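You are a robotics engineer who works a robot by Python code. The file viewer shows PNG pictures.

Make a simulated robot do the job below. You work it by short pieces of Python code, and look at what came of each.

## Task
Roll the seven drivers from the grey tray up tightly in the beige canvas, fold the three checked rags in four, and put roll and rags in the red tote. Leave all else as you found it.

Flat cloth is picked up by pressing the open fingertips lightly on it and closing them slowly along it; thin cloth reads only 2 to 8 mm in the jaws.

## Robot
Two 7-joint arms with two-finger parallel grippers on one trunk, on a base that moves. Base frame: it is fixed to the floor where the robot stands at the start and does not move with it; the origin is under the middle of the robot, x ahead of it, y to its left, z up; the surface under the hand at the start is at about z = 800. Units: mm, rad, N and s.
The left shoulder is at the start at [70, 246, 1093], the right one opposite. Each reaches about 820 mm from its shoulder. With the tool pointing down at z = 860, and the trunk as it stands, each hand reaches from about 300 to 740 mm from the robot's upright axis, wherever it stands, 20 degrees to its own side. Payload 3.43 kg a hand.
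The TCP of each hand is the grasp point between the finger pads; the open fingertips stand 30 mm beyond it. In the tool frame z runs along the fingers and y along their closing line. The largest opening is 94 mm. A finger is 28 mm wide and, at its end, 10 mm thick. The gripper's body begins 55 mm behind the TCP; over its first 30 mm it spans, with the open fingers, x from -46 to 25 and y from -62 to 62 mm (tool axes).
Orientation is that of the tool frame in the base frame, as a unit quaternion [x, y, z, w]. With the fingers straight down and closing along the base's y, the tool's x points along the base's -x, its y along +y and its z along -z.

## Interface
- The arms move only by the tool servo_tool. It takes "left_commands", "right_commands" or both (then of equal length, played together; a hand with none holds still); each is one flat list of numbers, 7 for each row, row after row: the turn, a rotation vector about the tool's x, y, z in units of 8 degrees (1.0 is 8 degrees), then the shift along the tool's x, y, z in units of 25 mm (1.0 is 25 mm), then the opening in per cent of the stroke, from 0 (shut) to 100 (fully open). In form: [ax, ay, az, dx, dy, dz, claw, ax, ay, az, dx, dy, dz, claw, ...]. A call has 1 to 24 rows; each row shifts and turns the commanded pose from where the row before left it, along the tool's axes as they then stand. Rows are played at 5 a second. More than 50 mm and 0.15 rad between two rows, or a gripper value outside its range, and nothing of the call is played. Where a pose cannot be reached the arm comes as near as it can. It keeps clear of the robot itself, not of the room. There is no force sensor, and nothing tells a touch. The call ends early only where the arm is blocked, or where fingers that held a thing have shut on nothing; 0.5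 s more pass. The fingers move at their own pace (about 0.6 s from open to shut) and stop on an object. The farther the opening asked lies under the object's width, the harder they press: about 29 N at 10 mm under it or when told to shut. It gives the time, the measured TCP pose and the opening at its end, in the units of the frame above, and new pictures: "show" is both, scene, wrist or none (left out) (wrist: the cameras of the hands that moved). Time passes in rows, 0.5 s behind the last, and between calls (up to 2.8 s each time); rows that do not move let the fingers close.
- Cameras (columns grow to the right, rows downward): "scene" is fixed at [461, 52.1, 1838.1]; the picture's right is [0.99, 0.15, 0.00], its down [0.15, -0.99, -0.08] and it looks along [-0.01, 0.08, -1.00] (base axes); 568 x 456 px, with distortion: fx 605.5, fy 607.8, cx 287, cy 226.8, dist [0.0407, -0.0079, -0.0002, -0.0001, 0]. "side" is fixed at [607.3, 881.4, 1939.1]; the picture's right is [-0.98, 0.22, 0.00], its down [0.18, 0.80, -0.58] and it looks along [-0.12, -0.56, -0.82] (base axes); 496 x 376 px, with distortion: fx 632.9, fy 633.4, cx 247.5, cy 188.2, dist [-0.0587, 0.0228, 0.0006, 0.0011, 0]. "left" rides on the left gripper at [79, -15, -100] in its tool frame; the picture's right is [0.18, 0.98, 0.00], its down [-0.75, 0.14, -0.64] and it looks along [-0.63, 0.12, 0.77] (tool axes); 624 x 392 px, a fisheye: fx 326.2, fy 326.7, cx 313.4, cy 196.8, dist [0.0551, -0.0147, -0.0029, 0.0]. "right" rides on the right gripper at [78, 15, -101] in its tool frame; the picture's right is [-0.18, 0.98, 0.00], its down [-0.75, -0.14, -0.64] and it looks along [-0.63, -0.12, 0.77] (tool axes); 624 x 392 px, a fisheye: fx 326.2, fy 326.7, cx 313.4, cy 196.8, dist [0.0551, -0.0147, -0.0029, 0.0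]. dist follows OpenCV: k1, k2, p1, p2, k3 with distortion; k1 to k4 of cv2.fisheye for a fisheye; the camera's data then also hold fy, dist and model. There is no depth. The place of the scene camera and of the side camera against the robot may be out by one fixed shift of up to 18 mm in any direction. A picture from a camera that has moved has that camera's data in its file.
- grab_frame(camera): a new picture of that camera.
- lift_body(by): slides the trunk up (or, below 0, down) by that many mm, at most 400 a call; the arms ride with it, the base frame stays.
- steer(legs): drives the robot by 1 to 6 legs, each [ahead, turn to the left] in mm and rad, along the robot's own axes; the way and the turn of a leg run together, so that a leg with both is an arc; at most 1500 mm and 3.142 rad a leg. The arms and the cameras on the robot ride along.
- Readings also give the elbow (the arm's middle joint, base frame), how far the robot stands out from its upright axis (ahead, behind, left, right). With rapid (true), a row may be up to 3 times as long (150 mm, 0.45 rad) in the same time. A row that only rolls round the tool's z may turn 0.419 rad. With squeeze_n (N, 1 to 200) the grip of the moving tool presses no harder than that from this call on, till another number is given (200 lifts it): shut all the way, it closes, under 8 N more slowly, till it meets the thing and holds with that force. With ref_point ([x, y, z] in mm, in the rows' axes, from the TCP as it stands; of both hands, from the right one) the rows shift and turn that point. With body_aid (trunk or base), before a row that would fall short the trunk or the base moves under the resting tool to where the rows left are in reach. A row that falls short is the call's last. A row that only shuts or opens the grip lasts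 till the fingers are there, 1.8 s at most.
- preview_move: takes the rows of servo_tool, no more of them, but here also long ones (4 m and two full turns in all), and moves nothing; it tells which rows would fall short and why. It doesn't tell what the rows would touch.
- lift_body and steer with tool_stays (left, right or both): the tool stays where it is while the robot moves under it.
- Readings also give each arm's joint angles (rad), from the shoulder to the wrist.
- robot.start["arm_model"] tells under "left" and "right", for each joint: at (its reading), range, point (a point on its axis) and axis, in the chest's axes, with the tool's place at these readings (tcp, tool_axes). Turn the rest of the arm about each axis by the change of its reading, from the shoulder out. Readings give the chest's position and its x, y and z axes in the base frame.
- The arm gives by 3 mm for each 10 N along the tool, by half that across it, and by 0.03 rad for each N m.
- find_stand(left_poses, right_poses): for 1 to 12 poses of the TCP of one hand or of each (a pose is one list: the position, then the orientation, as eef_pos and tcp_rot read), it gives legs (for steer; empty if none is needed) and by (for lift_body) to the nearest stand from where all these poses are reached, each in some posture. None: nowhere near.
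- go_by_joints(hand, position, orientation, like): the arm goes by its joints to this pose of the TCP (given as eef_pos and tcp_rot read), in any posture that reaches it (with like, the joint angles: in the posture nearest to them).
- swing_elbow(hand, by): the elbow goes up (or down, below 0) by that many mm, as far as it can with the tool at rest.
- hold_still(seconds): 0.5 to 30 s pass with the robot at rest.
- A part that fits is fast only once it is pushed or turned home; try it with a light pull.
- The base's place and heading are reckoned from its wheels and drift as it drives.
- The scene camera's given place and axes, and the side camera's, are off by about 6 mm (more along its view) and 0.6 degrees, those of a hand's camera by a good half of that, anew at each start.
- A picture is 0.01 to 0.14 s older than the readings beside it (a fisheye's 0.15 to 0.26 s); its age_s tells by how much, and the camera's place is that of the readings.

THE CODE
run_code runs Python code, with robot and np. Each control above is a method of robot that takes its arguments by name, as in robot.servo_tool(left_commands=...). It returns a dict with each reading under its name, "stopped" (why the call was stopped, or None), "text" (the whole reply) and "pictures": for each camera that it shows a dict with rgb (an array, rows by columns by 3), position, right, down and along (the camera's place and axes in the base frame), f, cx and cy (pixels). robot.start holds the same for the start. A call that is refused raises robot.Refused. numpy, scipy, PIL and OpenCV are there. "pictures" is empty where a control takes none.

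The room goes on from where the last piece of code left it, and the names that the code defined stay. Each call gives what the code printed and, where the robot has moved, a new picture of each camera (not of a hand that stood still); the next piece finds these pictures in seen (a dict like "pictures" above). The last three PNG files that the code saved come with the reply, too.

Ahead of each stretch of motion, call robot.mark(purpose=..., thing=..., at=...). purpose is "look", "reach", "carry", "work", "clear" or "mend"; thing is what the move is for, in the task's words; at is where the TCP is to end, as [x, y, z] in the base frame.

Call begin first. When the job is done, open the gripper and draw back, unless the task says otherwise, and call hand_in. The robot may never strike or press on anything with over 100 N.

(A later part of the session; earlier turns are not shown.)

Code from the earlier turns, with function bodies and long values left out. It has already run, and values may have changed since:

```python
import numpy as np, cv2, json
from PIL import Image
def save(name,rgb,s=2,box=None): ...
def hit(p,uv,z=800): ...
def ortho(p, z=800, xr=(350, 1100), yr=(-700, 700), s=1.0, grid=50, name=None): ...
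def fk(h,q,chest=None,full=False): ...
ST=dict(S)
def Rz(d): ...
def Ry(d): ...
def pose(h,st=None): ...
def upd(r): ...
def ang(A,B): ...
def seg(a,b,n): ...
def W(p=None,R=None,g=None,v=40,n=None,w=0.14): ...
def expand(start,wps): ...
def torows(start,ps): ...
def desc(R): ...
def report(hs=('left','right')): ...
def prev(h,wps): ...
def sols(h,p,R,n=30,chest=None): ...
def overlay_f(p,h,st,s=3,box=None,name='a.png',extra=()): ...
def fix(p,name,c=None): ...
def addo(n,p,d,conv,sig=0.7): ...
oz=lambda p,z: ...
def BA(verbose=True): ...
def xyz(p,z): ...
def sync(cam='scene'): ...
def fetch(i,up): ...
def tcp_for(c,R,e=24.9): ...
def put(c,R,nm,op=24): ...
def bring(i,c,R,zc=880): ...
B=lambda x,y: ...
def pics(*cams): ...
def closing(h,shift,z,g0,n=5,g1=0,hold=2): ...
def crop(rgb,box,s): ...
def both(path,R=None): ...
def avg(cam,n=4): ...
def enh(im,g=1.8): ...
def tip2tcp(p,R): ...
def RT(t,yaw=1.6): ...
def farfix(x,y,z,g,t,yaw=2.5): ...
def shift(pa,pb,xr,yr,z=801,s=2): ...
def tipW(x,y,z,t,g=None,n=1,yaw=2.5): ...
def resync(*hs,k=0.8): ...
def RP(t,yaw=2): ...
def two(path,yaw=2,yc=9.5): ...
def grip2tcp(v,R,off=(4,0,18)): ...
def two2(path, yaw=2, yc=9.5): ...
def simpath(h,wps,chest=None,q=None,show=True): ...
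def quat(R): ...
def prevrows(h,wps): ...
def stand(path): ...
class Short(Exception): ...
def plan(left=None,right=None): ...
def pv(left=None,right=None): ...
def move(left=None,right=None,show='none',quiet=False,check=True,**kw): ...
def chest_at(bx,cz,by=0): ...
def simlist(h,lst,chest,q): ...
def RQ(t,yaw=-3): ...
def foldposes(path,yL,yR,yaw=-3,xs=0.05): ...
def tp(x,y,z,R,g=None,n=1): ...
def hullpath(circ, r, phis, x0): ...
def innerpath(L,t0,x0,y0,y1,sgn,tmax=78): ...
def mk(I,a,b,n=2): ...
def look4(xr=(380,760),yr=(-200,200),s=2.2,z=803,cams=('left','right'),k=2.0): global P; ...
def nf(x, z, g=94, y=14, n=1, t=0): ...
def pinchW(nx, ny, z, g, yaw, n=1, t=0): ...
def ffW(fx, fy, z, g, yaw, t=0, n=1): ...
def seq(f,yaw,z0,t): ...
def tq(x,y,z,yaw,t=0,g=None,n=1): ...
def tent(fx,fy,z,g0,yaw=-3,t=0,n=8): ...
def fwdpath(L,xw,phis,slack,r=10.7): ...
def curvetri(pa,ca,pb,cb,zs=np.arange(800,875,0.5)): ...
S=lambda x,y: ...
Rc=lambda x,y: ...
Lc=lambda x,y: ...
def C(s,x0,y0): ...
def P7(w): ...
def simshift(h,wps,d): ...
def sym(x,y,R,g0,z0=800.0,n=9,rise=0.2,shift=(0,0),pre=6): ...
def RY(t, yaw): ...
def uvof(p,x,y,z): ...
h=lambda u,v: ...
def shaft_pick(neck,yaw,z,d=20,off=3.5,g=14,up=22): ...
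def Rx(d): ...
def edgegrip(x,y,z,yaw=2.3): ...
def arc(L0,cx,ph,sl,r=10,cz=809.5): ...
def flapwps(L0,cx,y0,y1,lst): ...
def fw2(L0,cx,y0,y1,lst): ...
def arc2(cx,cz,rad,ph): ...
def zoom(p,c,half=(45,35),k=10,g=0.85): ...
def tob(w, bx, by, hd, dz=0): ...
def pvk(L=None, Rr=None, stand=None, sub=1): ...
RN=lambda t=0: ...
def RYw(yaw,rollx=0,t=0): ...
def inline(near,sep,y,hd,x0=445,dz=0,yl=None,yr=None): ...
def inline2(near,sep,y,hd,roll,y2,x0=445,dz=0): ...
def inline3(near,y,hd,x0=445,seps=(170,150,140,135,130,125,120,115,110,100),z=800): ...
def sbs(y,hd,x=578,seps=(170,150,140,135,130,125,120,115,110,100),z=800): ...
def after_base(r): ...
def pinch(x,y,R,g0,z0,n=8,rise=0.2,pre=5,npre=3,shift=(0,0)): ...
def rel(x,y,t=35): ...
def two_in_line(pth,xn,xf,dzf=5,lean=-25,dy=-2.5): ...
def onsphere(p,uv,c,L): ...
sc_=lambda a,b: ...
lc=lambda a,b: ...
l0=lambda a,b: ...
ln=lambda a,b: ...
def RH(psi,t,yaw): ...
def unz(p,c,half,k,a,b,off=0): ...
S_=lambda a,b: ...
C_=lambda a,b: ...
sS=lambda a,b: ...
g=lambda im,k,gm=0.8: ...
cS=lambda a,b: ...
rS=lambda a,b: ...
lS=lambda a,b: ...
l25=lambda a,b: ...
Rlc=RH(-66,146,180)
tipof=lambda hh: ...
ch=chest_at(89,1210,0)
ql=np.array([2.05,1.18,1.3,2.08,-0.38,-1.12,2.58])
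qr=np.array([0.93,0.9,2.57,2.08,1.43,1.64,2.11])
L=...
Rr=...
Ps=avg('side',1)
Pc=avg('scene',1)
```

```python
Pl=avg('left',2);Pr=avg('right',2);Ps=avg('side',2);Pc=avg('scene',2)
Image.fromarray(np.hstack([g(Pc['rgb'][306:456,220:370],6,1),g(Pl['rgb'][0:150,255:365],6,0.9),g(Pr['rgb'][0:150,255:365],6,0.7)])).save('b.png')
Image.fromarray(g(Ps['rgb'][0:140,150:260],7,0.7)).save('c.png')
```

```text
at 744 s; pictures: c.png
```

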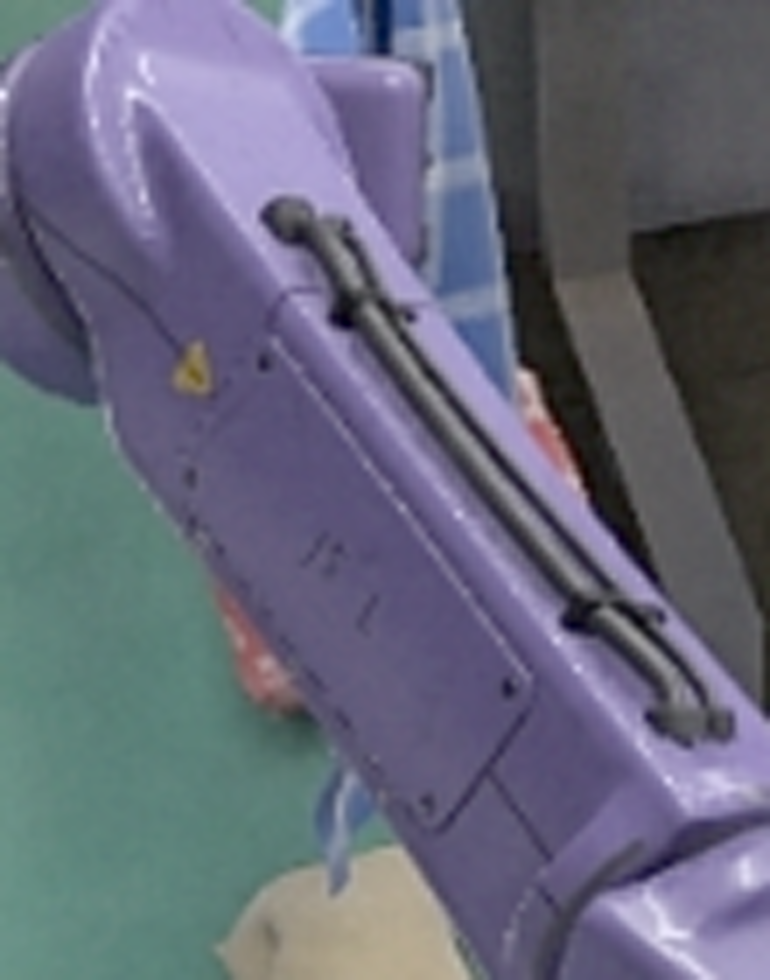

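View /workdir/runs/start0/b.png

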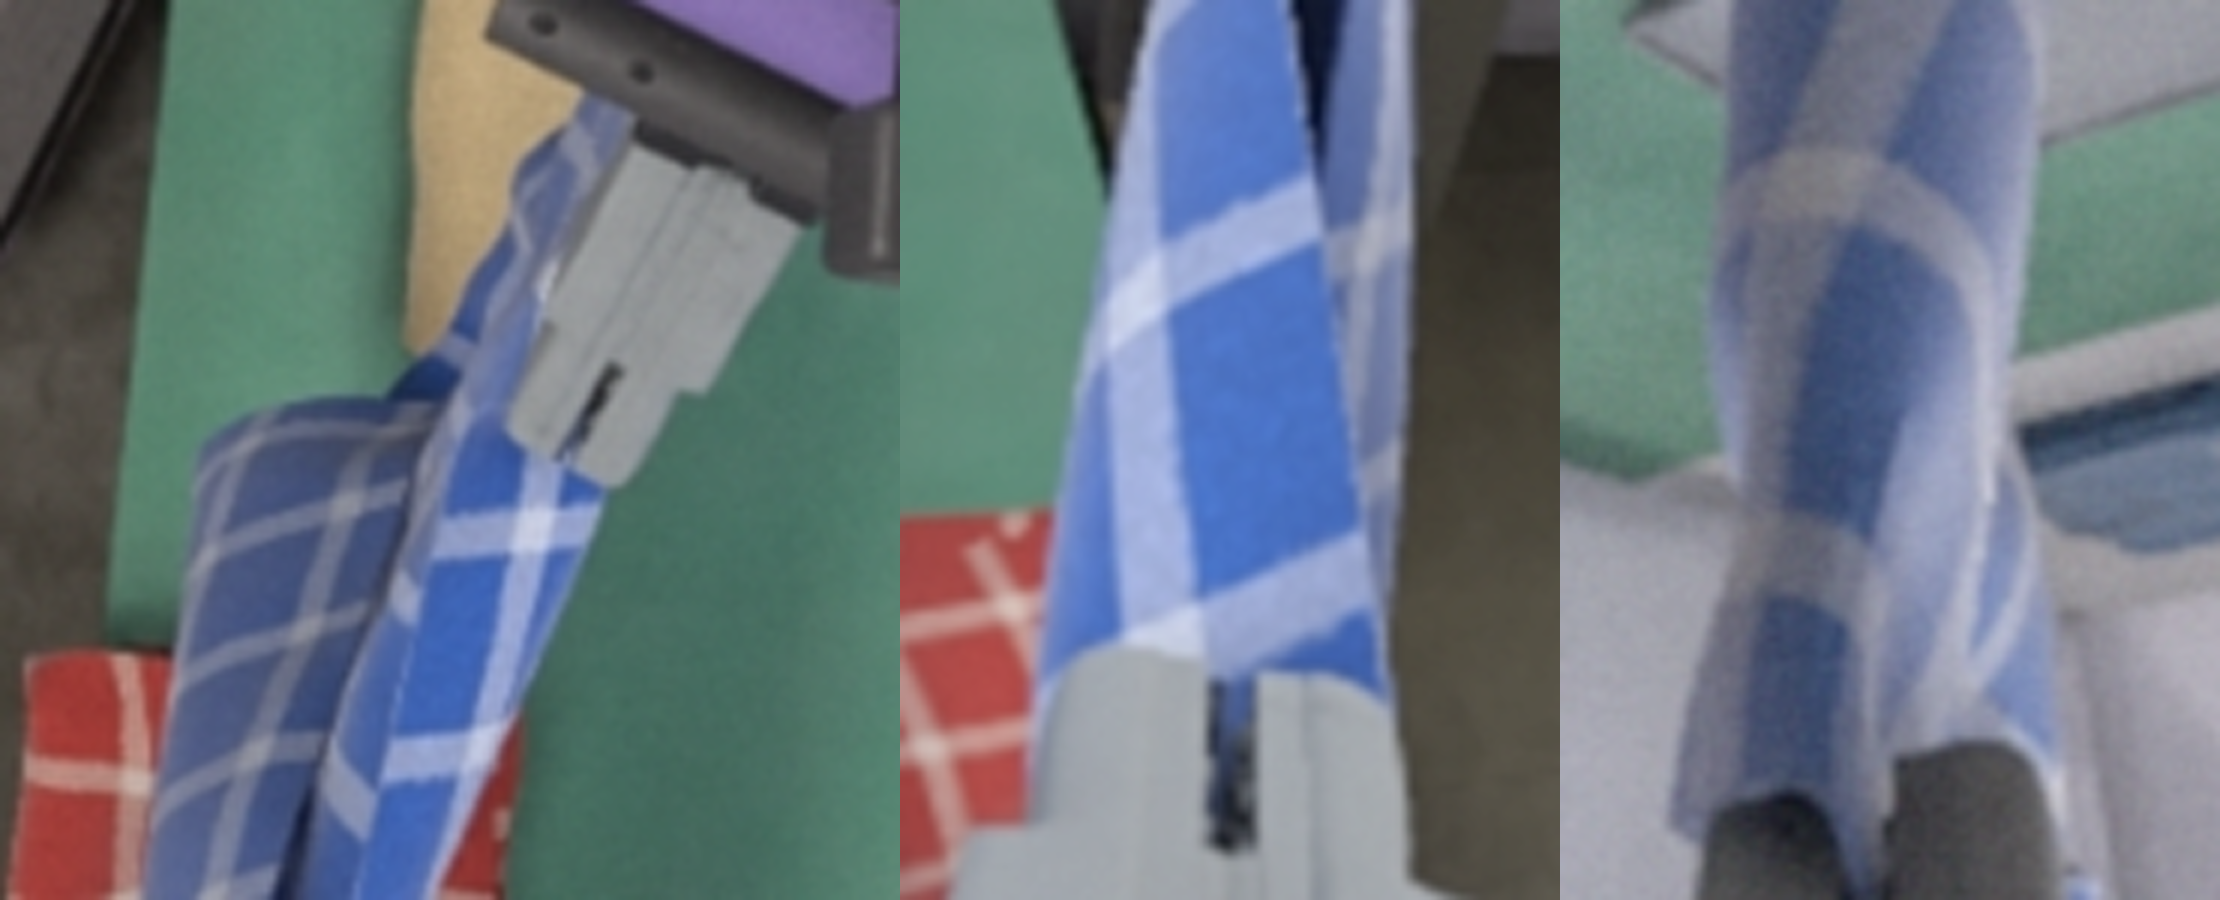

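```python
u=np.array([np.cos(np.radians(72.5)),np.sin(np.radians(72.5)),0]);cen=np.array([481.7,-120,1160.])
def hold(sep,t=60,n=3): return [tp(*(cen+u*sep/2),RH(-107.5,t,360),0,n)],[tp(*(cen-u*sep/2),RH(72.5,t,180),0,n)]
L,Rr=hold(181,58,4)
move(left=L,right=Rr)
print((tipof('left')-tipof('right'))@u)
Pl=avg('left',2);Pr=avg('right',2);Pc=avg('scene',2)
Image.fromarray(np.hstack([g(Pc['rgb'][306:456,220:370],6,1),g(Pl['rgb'][0:150,255:365],6,0.9),g(Pr['rgb'][0:150,255:365],6,0.7)])).save('d.png')
```

```text
rows 4 t 745.5
left pos [ 516.8  -10.3 1176.5] err [ 0.2 -0.9  0.6] angerr 0.005 gap 1.9 q [1.868, 1.295, 1.457, 2.162, -0.368, -1.091, 2.515] elbow [411.0, 440.0, 1239.0]
right pos [ 446.6 -230.3 1175.8] err [-0.2  0.3 -0.1] angerr 0.005 gap 1.9 q [1.052, 1.166, 2.34, 2.162, 1.822, 1.295, 2.084] elbow [123.0, -540.0, 1163.0]
179.96008083228168
at 746 s; pictures: scene, right, left, side
```

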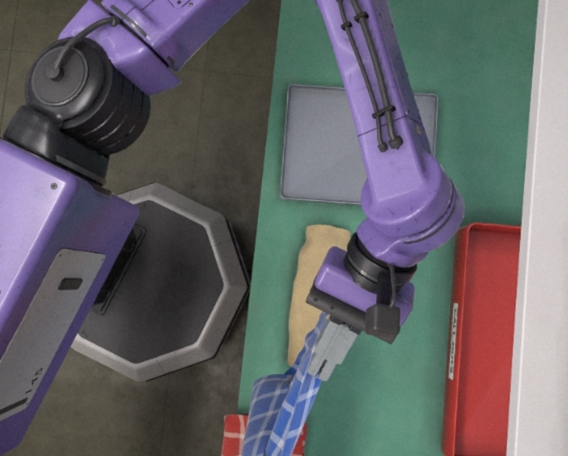

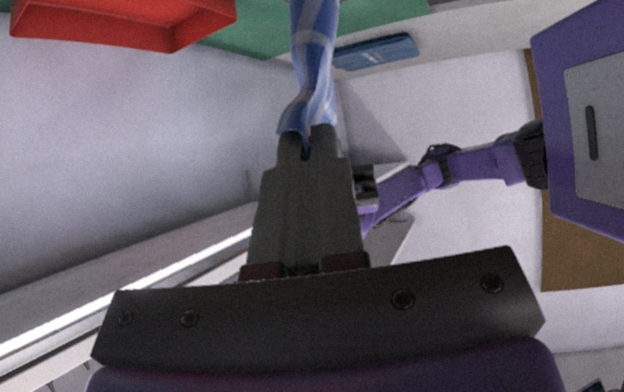

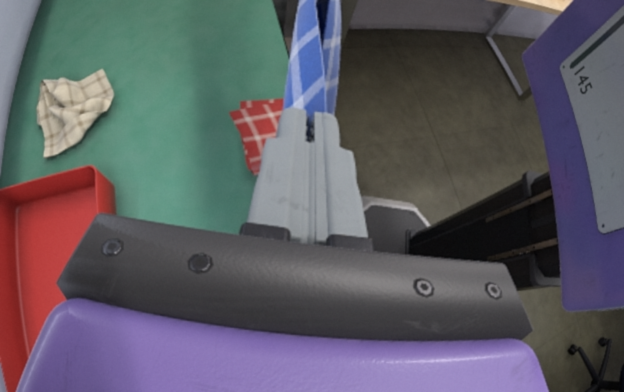

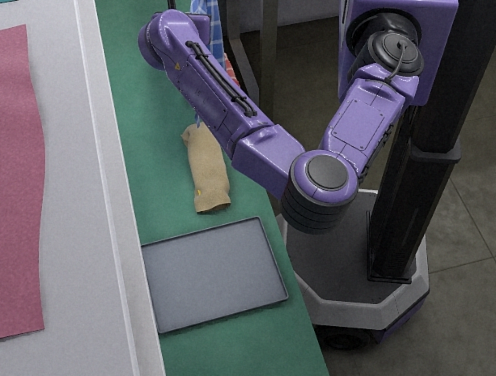

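```python
P={c:avg(c,3) for c in ('scene','side','left','right')}
save('a.png',P['scene']['rgb'],2);save('b.png',P['side']['rgb'],2)
Image.fromarray(np.vstack([P['left']['rgb'],P['right']['rgb']])).resize((936,1176)).save('c.png')
report()
print({k:v for k,v in ST.items() if not k.startswith(('left','right'))})
```

```text
ot: [0.0, 1.0, 0.003, 0.001]\nleft_finger_gap: 94.1\nleft_joint angles: [2.648, 1.436, 0.853, 1.909, -0.445, -2.374, 1.347]\nleft_elbow: [116.0, 530.0, 1138.0]\nright_eef_pos: [486.1, 54.5, 972.6]\nright_tcp_rot: [0.001, 1.0, 0.0, 0.0]\nright_finger_gap: 94.1\nright_joint angles: [2.18, 0.009, 1.033, 1.391, 1.869, 1.496, -2.484]\nright_elbow: [316.0, -223.0, 1246.0]\ntrunk travel left (down, up): [-673.0, 167.0]\nrobot x, y, heading: [-1.7, 0.8, -0.002]\nstands out: [540.0, 270.0, 600.0, 310.0]\nchest position: [0.1, 0.2, 1093.2]\nchest axes: [[1.0, 0.0, -0.0001], [0.0, 1.0, -0.0002], [0.0001, 0.0002, 1.0]]', 't': 745.5, 'trunk travel left (down, up)': [-791.0, 49.0], 'robot x, y, heading': [88.8, 2.9, -0.306], 'stands out': [470.0, 270.0, 580.0, 580.0], 'chest position': [89.1, 0.1, 1211.3], 'chest axes': [[0.9526, -0.3042, -0.0001], [0.3042, 0.9526, 0.0001], [0.0001, -0.0001, 1.0]], 'pictures': {'scene': {'position': array([ 461. ,   52.1, 1838.1]), 'right': array([0.9886, 0.1502, 0.    ]), 'down': array([ 0.1497, -0.9852, -0.084 ]), 'along': array([-0.0126,  0.083 , -0.9965]), 'f': 605.5, 'cx': 287.0, 'cy': 226.8, 'fy': 607.8, 'dist': array([ 0.0407, -0.0079, -0.0002, -0.0001,  0.    ]), 'model': 'radial', 'age_s': 0.055, 'rgb': array([[[159, 139, 193],
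        [157, 137, 193],
        [156, 137, 197],
        ...,
        [194, 185, 186],
        [195, 188, 189],
        [195, 188, 189]],

       [[145, 129, 172],
        [149, 131, 179],
        [153, 134, 189],
        ...,
        [196, 188, 189],
        [197, 190, 190],
        [194, 187, 189]],

       [[123, 112, 139],
        [119, 106, 141],
        [138, 122, 168],
        ...,
        [197, 189, 190],
        [197, 190, 190],
        [197, 190, 190]],

       ...,

       [[ 79,  71,  60],
        [ 82,  75,  62],
        [ 82,  75,  64],
        ...,
        [188, 182, 181],
        [187, 182, 180],
        [186, 181, 180]],

       [[ 75,  70,  59],
        [ 77,  72,  59],
        [ 78,  73,  60],
        ...,
        [189, 182, 181],
        [187, 182, 179],
        [187, 181, 179]],

       [[ 74,  69,  58],
        [ 73,  68,  55],
        [ 71,  66,  54],
        ...,
        [187, 181, 179],
        [187, 179, 178],
        [185, 179, 177]]], shape=(456, 568, 3), dtype=uint8)}, 'right': {'position': array([ 407.5,   69.7, 1073.6]), 'right': array([1.872e-01, 9.824e-01, 3.000e-04]), 'down': array([ 0.7525, -0.1436,  0.6427]), 'along': array([ 0.6314, -0.1201, -0.766 ]), 'f': 326.2, 'cx': 313.4, 'cy': 196.8, 'fy': 326.7, 'dist': array([ 0.0551, -0.0147, -0.0029,  0.    ]), 'model': 'fisheye', 'age_s': 0.254, 'rgb': array([[[ 42,  38,  27],
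        [ 39,  38,  30],
        [ 38,  35,  28],
        ...,
        [215, 136, 159],
        [211, 133, 157],
        [218, 140, 165]],

       [[ 45,  39,  32],
        [ 41,  39,  31],
        [ 38,  35,  28],
        ...,
        [213, 135, 158],
        [212, 134, 158],
        [214, 133, 160]],

       [[ 41,  40,  29],
        [ 39,  39,  30],
        [ 39,  37,  30],
        ...,
        [213, 135, 156],
        [214, 138, 160],
        [212, 133, 158]],

       ...,

       [[123, 122, 139],
        [126, 125, 141],
        [124, 122, 140],
        ...,
        [151, 150, 163],
        [151, 152, 164],
        [155, 157, 165]],

       [[124, 126, 142],
        [127, 128, 146],
        [125, 125, 141],
        ...,
        [153, 154, 168],
        [150, 149, 164],
        [156, 154, 166]],

       [[132, 135, 149],
        [134, 133, 151],
        [129, 129, 143],
        ...,
        [153, 153, 168],
        [150, 146, 163],
        [151, 146, 163]]], shape=(392, 624, 3), dtype=uint8)}, 'left': {'position': array([ 334.9,  400.5, 1150.5]), 'right': array([-0.1827,  0.9832,  0.0047]), 'down': array([0.7526, 0.1367, 0.6441]), 'along': array([ 0.6327,  0.1212, -0.7649]), 'f': 326.2, 'cx': 313.4, 'cy': 196.8, 'fy': 326.7, 'dist': array([ 0.0551, -0.0147, -0.0029,  0.    ]), 'model': 'fisheye', 'age_s': 0.23, 'rgb': array([[[ 64,  60,  51],
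        [ 62,  59,  50],
        [ 61,  58,  48],
        ...,
        [155, 156, 161],
        [156, 156, 161],
        [156, 156, 162]],

       [[ 64,  61,  51],
        [ 63,  60,  51],
        [ 62,  58,  49],
        ...,
        [156, 157, 161],
        [157, 157, 161],
        [157, 157, 161]],

       [[ 65,  60,  51],
        [ 63,  59,  49],
        [ 63,  58,  49],
        ...,
        [156, 156, 161],
        [157, 157, 161],
        [156, 157, 161]],

       ...,

       [[180, 178, 197],
        [180, 179, 198],
        [181, 180, 199],
        ...,
        [134, 133, 149],
        [131, 130, 145],
        [128, 126, 142]],

       [[179, 179, 198],
        [179, 179, 198],
        [181, 181, 200],
        ...,
        [136, 136, 150],
        [133, 133, 148],
        [131, 130, 146]],

       [[180, 180, 199],
        [180, 180, 199],
        [181, 179, 200],
        ...,
        [137, 137, 152],
        [135, 134, 150],
        [130, 128, 144]]], shape=(392, 624, 3), dtype=uint8)}, 'side': {'position': array([ 607.3,  881.4, 1939.1]), 'right': array([-0.9763,  0.2166,  0.    ]), 'down': array([ 0.1772,  0.7983, -0.5756]), 'along': array([-0.1247, -0.5619, -0.8177]), 'f': 632.9, 'cx': 247.5, 'cy': 188.2, 'fy': 633.4, 'dist': array([-0.0587,  0.0228,  0.0006,  0.0011,  0.    ]), 'model': 'radial', 'age_s': 0.063, 'rgb': array([[[ 70, 128, 134],
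        [ 73, 131, 138],
        [ 74, 129, 138],
        ...,
        [ 58,  56,  63],
        [ 55,  51,  63],
        [ 54,  53,  64]],

       [[ 79, 129, 138],
        [ 78, 127, 134],
        [ 74, 120, 129],
        ...,
        [ 56,  56,  63],
        [ 56,  55,  64],
        [ 56,  55,  65]],

       [[ 48,  79,  88],
        [ 37,  69,  76],
        [ 66,  96, 102],
        ...,
        [ 55,  54,  62],
        [ 54,  52,  61],
        [ 53,  52,  59]],

       ...,

       [[151, 147, 155],
        [152, 147, 157],
        [154, 150, 159],
        ...,
        [ 75,  75,  69],
        [ 73,  75,  69],
        [ 77,  77,  72]],

       [[152, 151, 156],
        [151, 151, 156],
        [153, 153, 158],
        ...,
        [ 71,  71,  66],
        [ 70,  70,  64],
        [ 74,  74,  69]],

       [[151, 149, 156],
        [152, 151, 157],
        [152, 153, 158],
        ...,
        [ 71,  72,  65],
        [ 71,  70,  65],
        [ 72,  72,  70]]], shape=(376, 496, 3), dtype=uint8)}}, 'arm_model': {'left': {'at': [2.64836, 1.43571, 0.85416, 1.90869, -0.44558, -2.37312, 1.34792], 'range': [[-1.15192, 2.96706], [-0.40143, 2.56563], [-2.56563, 2.56563], [0.03491, 2.51327], [-2.86234, 2.86234], [-2.86234, 2.86234], [-3.00197, 3.00197]], 'point': [[69.9, 176.8, 0.1], [69.9, 246.0, 0.1], [75.4, 332.1, 10.4], [116.0, 529.9, 44.8], [218.8, 511.2, 82.4], [414.0, 414.7, 148.0], [414.1, 415.0, 93.0]], 'axis': [[0.0, -1.0, -0.0002], [-0.8809, -0.0001, 0.4733], [-0.0637, -0.9909, -0.1188], [0.3561, 0.0886, -0.9302], [-0.8584, 0.4243, -0.2882], [-0.8454, -0.1933, 0.4979], [-0.0016, -0.0049, 1.0]], 'slides': [False, False, False, False, False, False, False], 'tcp': [414.3, 415.7, -42.0], 'tool_axes': [[-1.0, 0.0006, -0.0015], [0.0006, 1.0, 0.0049], [0.0016, 0.0049, -1.0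]]}, 'right': {'at': [2.17939, 0.0082, 1.03411, 1.3912, 1.8689, 1.4954, -2.48291], 'range': [[-1.15192, 2.96706], [-0.40143, 2.56563], [-2.56563, 2.56563], [0.03491, 2.51327], [-2.86234, 2.86234], [-2.86234, 2.86234], [-3.00197, 3.00197]], 'point': [[69.9, -177.3, 0.0], [69.9, -246.5, 0.0], [141.1, -247.2, 49.7], [316.2, -223.4, 153.3], [385.7, -137.9, 139.4], [485.7, 54.1, 69.7], [485.8, 54.1, 14.7]], 'axis': [[0.0, -1.0, -0.0002], [0.5718, 0.0002, -0.8204], [0.8204, -0.0083, 0.5718], [-0.488, 0.5111, 0.7075], [0.4399, 0.8441, -0.3064], [-0.5281, 0.6861, -0.5004], [0.0005, 0.0001, -1.0]], 'slides': [False, False, False, False, False, False, False], 'tcp': [485.8, 54.1, -120.3], 'tool_axes': [[-1.0, 0.0025, -0.0005], [0.0025, 1.0, 0.0001], [0.0005, 0.0001, -1.0]]}}, 'taken': ''}
at 746 s; pictures: a.png, b.png, c.png
```

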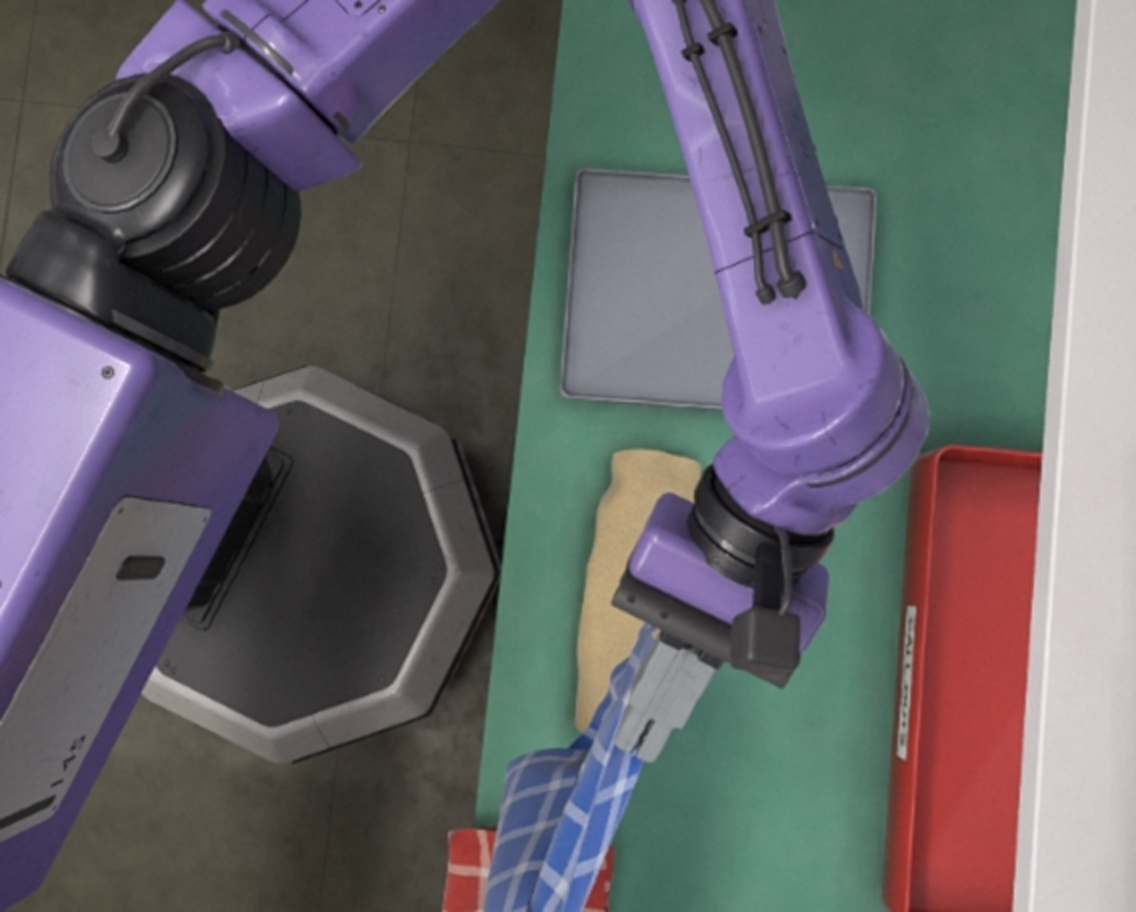

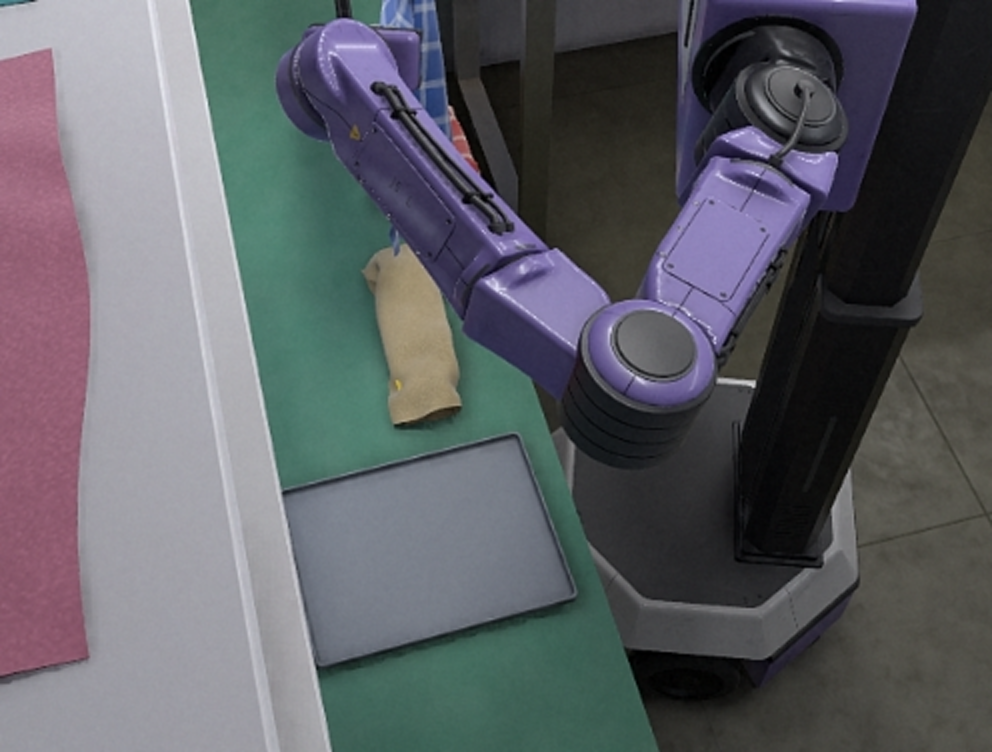

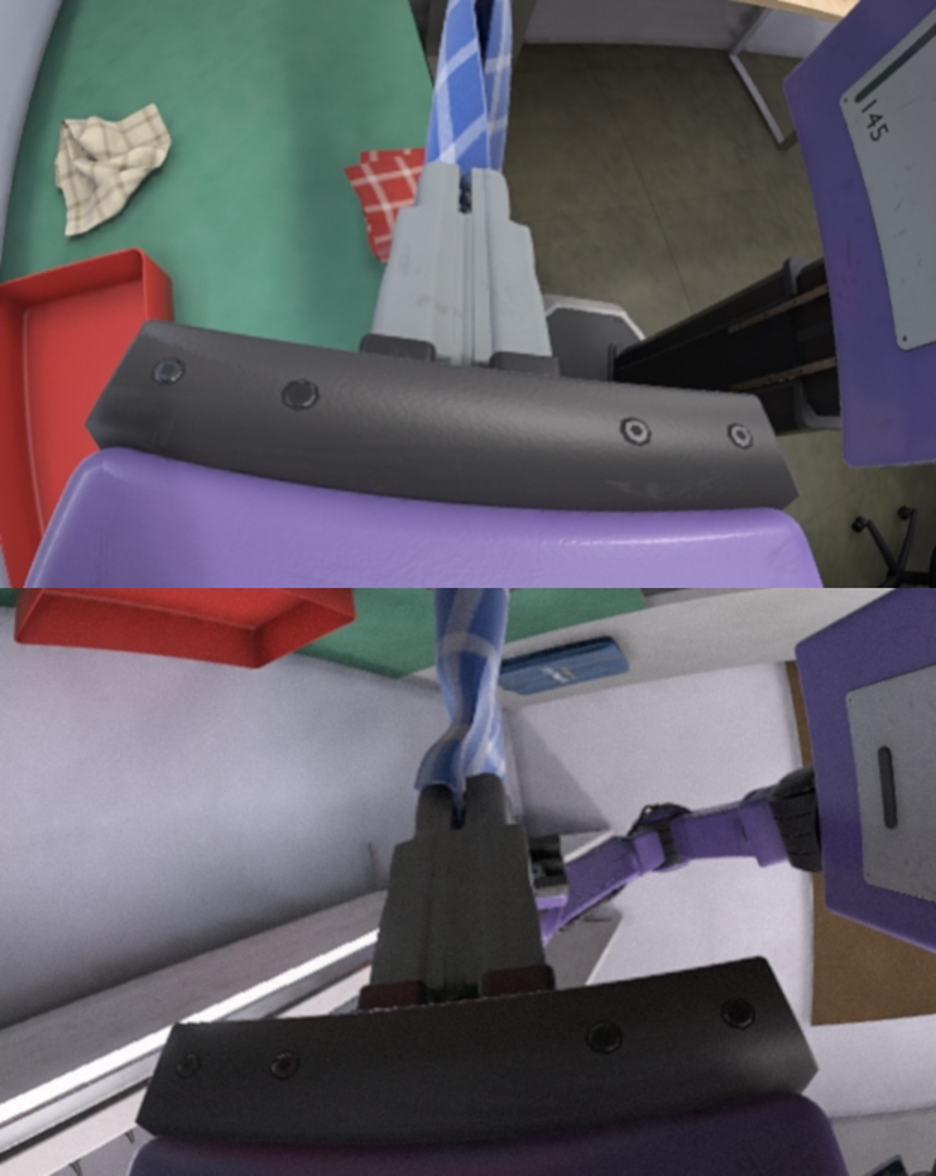

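```python
Pl=avg('left',8)
Image.fromarray(ortho(Pl,808,(700,980),(-520,-160),3.0,grid=50)).save('a.png')
save('b.png',Pl['rgb'],5,(330,0,600,140))
for uv in [(521,96),(487,33),(508,5)]:
    print(uv, hit(Pl,*uv,0) if hit.__code__.co_argcount==4 else None)
```

```text
(521, 96) None
(487, 33) None
(508, 5) None
at 746 s; pictures: a.png, b.png
```

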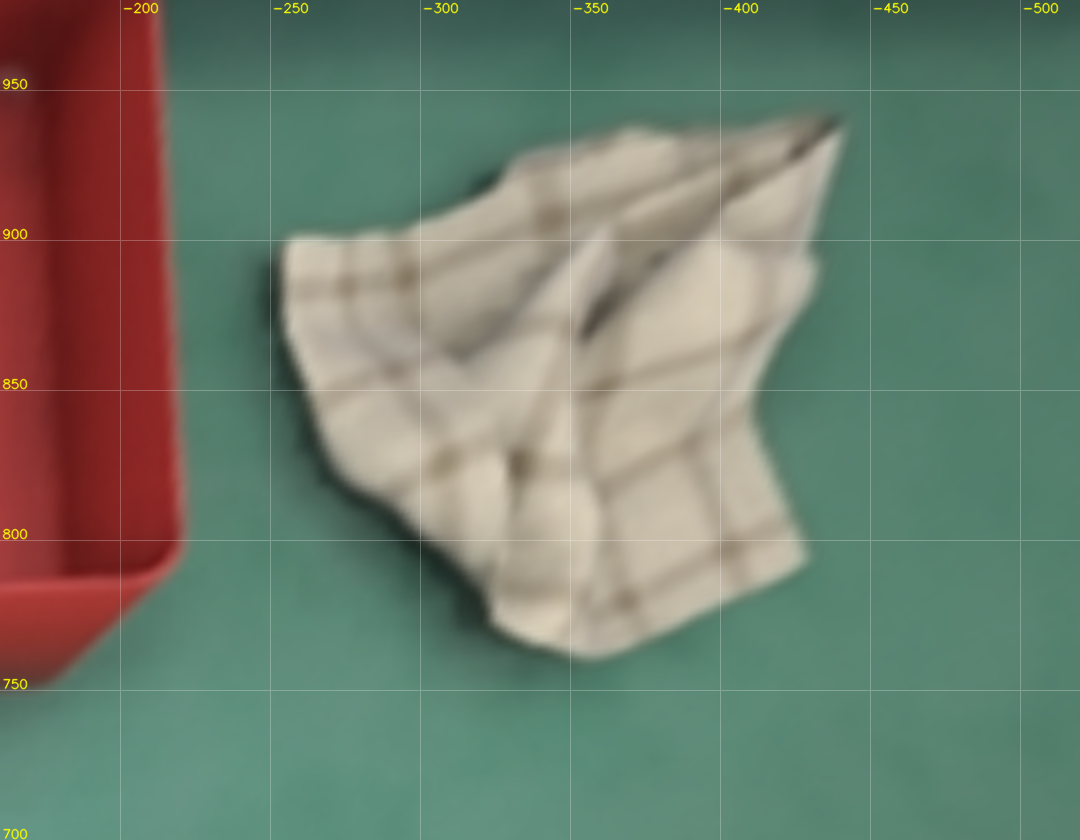

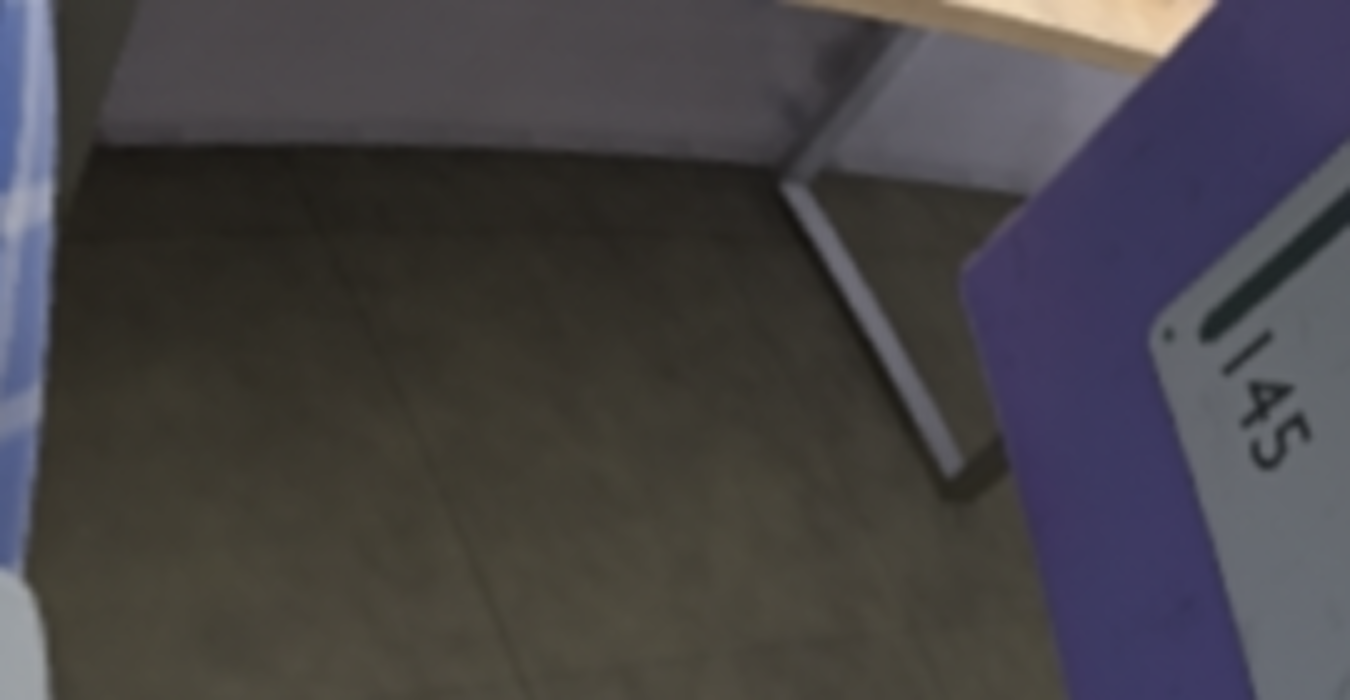

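```python
print('desk foot',hit(Pl,np.array([[521,98.]]),0),hit(Pl,np.array([[487,38.]]),0))
print('wall/floor',hit(Pl,np.array([[350,29.],[450,31.]]),0))
Image.fromarray(g(ortho(Pl,0,(-500,900),(-1700,0),0.7,grid=100),1,0.6)).save('a.png')
Ps=avg('side',6)
Image.fromarray(g(ortho(Ps,0,(-300,900),(-1700,0),0.7,grid=100),1,0.6)).save('b.png')
print(robot.find_stand.__doc__)
```

```text
desk foot [-1210.82175404  -779.07710292     0.        ] [-1182.30579465 -1279.58561053     0.        ]
wall/floor [[ -154.27189445 -1287.25685876     0.        ]
 [ -865.64033759 -1309.41150636     0.        ]]
None
at 746 s; pictures: a.png, b.png
```

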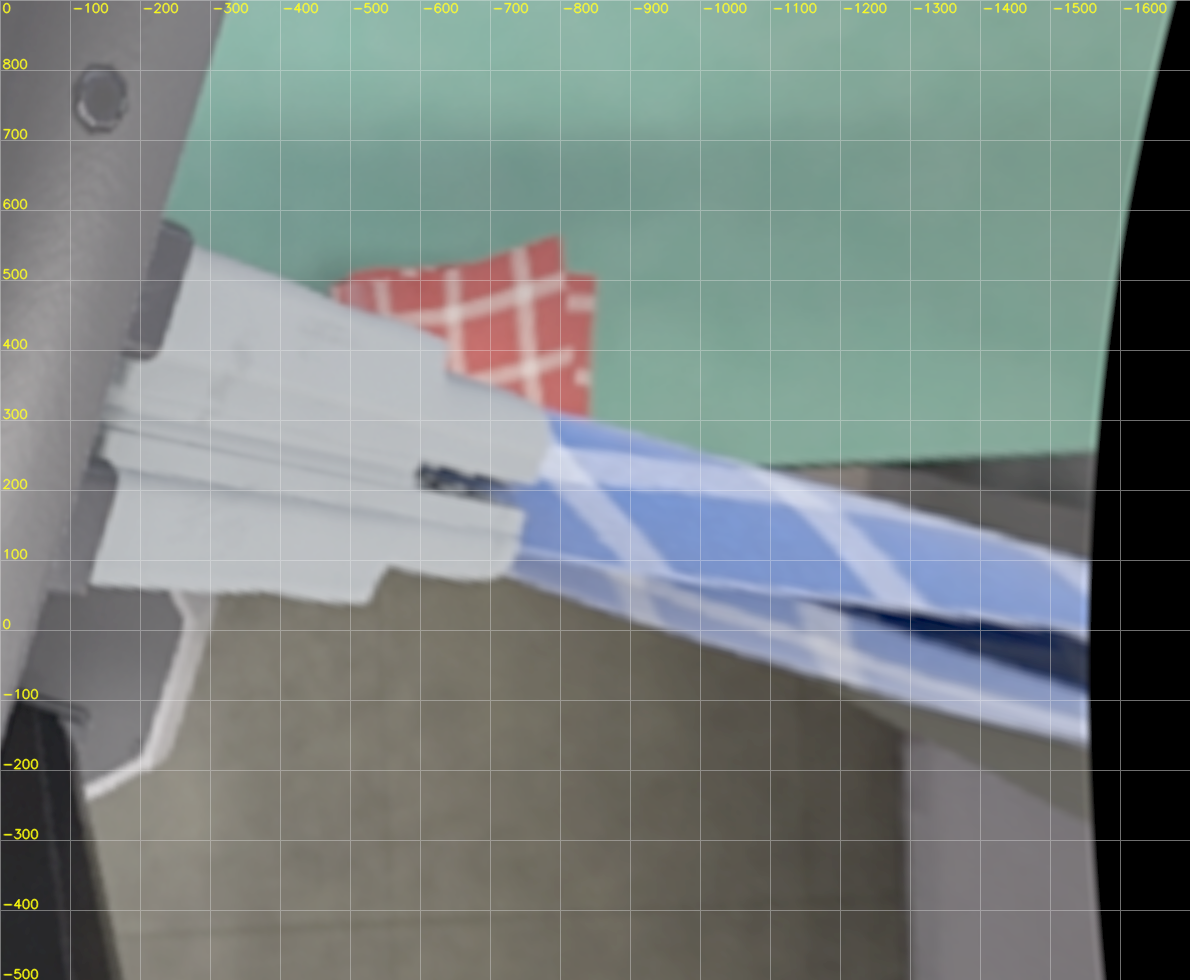

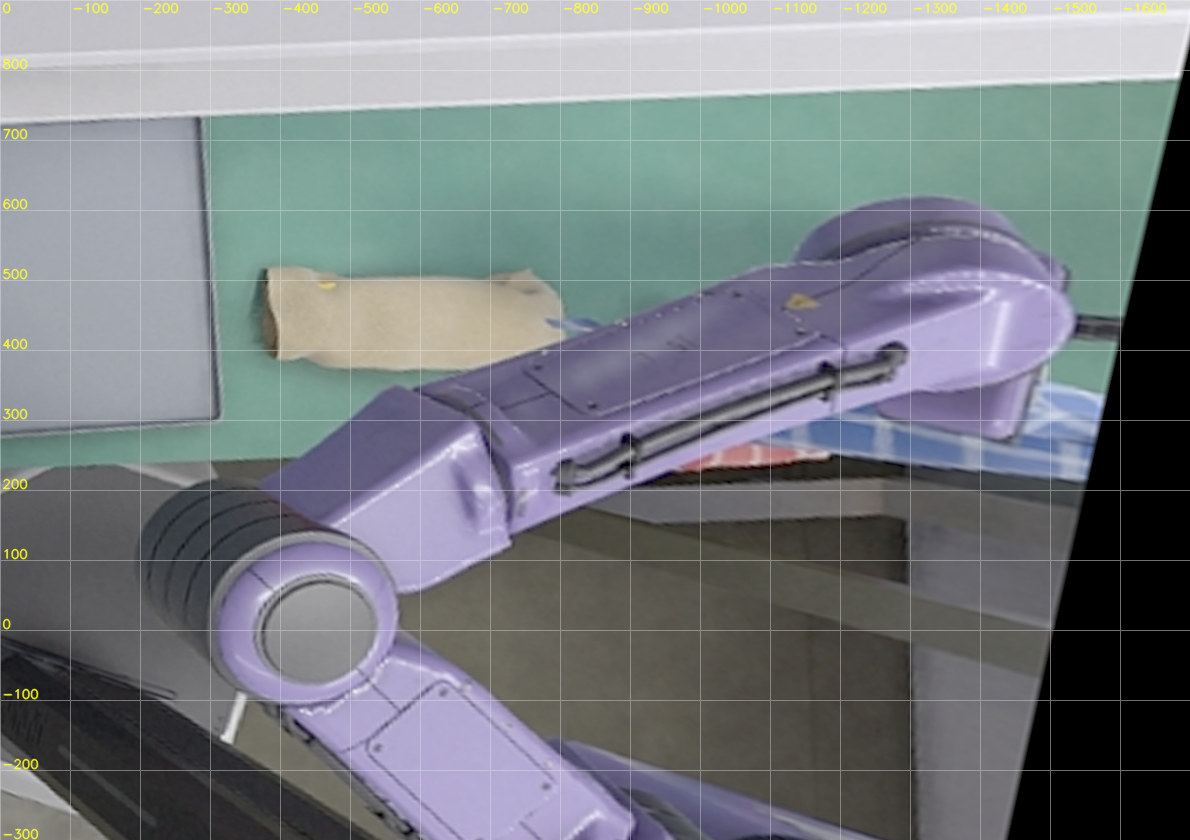

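```python
report()
for hh in ('left','right'):
    f=fk(hh,np.array(ST[hh+'_joint angles']),None,True)
    print(hh,[np.round(x).tolist() for x in f[2]])
print(cen,u)
```

```text
left pos [ 516.8  -10.3 1176.5] err [ 0.2 -0.9  0.6] angerr 0.005 gap 1.9 q [1.868, 1.295, 1.457, 2.162, -0.368, -1.091, 2.515] elbow [411.0, 440.0, 1239.0]
right pos [ 446.6 -230.3 1175.8] err [-0.2  0.3 -0.1] angerr 0.005 gap 1.9 q [1.052, 1.166, 2.34, 2.162, 1.822, 1.295, 2.084] elbow [123.0, -540.0, 1163.0]
left [[209.0, 147.0, 1211.0], [231.0, 213.0, 1211.0], [277.0, 286.0, 1218.0], [411.0, 439.0, 1240.0], [479.0, 353.0, 1255.0], [565.0, 143.0, 1277.0], [551.0, 99.0, 1248.0]]
right [[102.0, -190.0, 1211.0], [81.0, -256.0, 1211.0], [85.0, -341.0, 1194.0], [123.0, -540.0, 1163.0], [222.0, -507.0, 1199.0], [398.0, -384.0, 1276.0], [412.0, -340.0, 1247.0]]
[ 481.7 -120.  1160. ] [0.3007058  0.95371695 0.        ]
at 746 s; pictures: none, as the robot has not moved
```

```python
P={c:avg(c,6) for c in ('scene','side','left','right')}
save('a.png',P['scene']['rgb'],7,(215,295,355,456))
save('b.png',P['side']['rgb'],7,(170,0,260,140))
a=cv2.resize(P['left']['rgb'][0:140,260:370],None,fx=6,fy=6,interpolation=cv2.INTER_CUBIC)
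b=cv2.resize(g(P['right']['rgb'][0:140,255:365],1,0.8),None,fx=6,fy=6,interpolation=cv2.INTER_CUBIC)
Image.fromarray(np.hstack([a,b])).save('c.png')
```

```text
at 746 s; pictures: a.png, b.png, c.png
```

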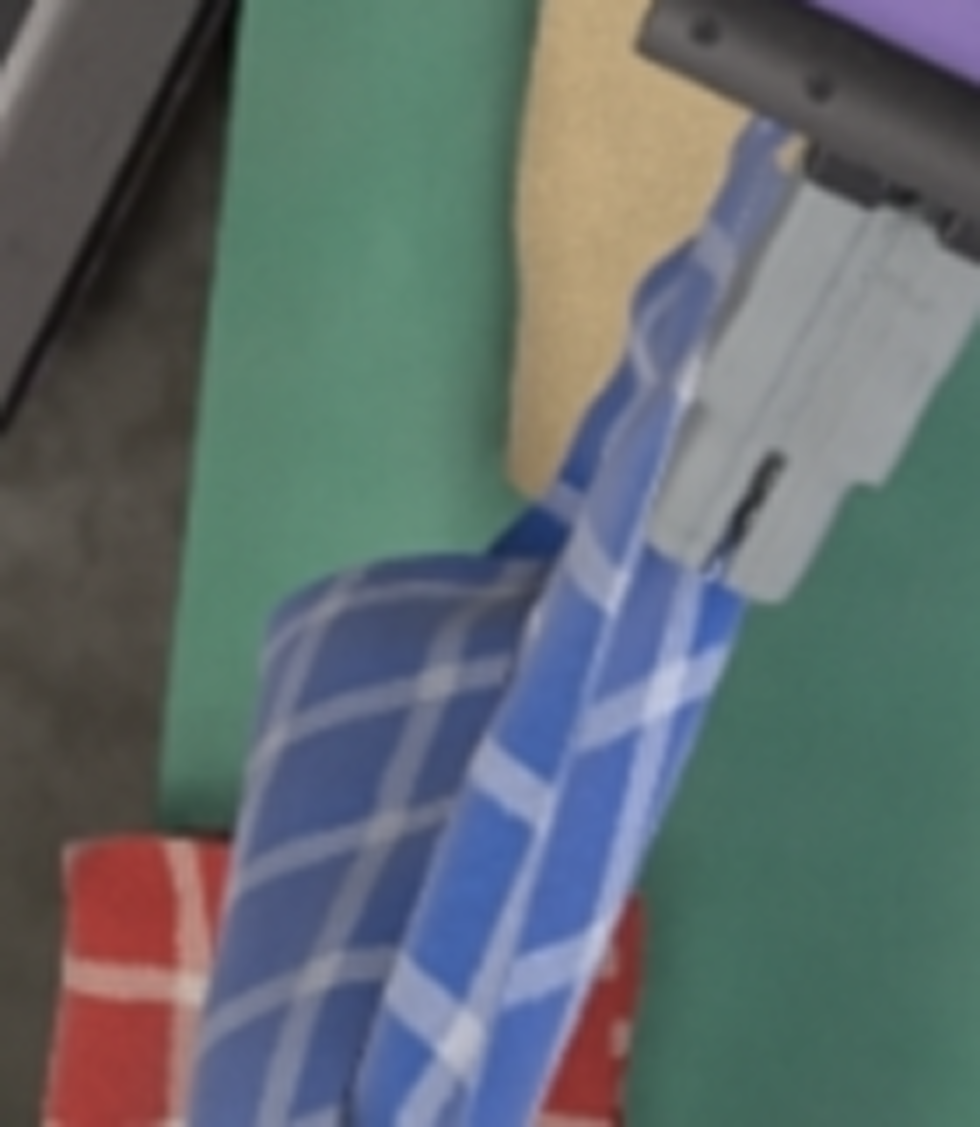

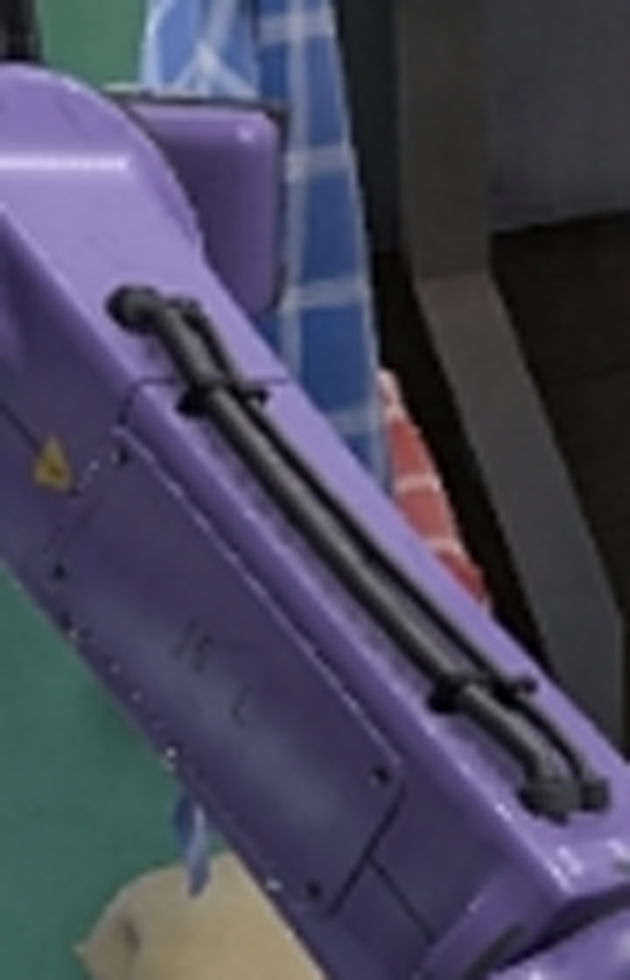

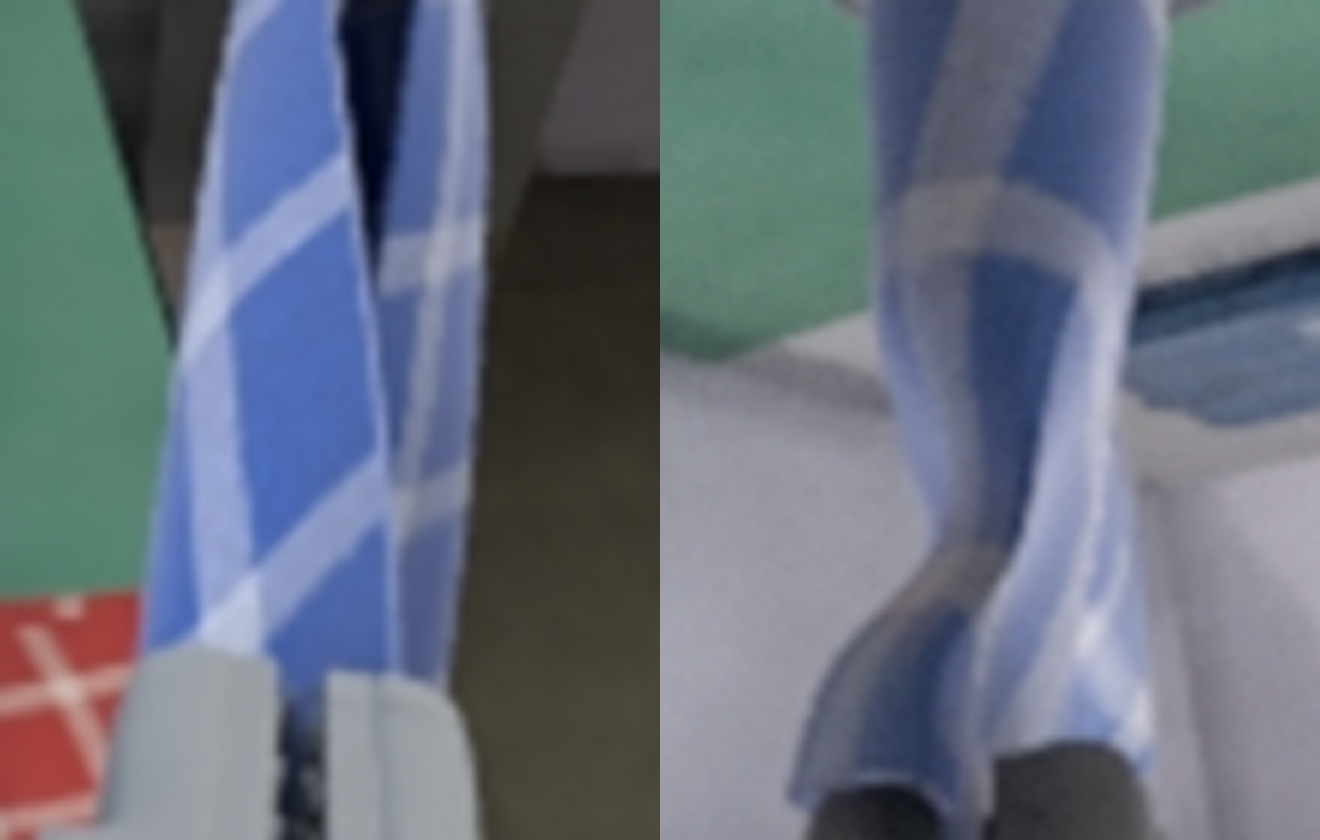

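```python
robot.mark(purpose='carry',thing='blue checked rag',at=[516,-340,1176])
r=robot.steer(legs=[[-200,-1.265],[370,0]])
after_base(r)
print(r['stopped'],ST['robot x, y, heading'],ST['t']);report()
P={c:avg(c,3) for c in ('scene','side','left','right')}
save('a.png',P['left']['rgb'],2);save('b.png',P['side']['rgb'],2);save('c.png',P['right']['rgb'],1.5)
```

```text
None [-16.9, -217.9, -1.562] 752.0
left pos [ 106.1 -627.4 1176.3] err [0. 0. 0.] angerr 0.000 gap 1.9 q [1.869, 1.299, 1.456, 2.166, -0.37, -1.089, 2.519] elbow [501.0, -388.0, 1239.0]
right pos [-125.1 -629.9 1176.2] err [0. 0. 0.] angerr 0.000 gap 1.9 q [1.054, 1.166, 2.339, 2.162, 1.822, 1.295, 2.084] elbow [-520.0, -419.0, 1163.0]
at 755 s; pictures: scene, right, left, side, a.png, b.png, c.png
```

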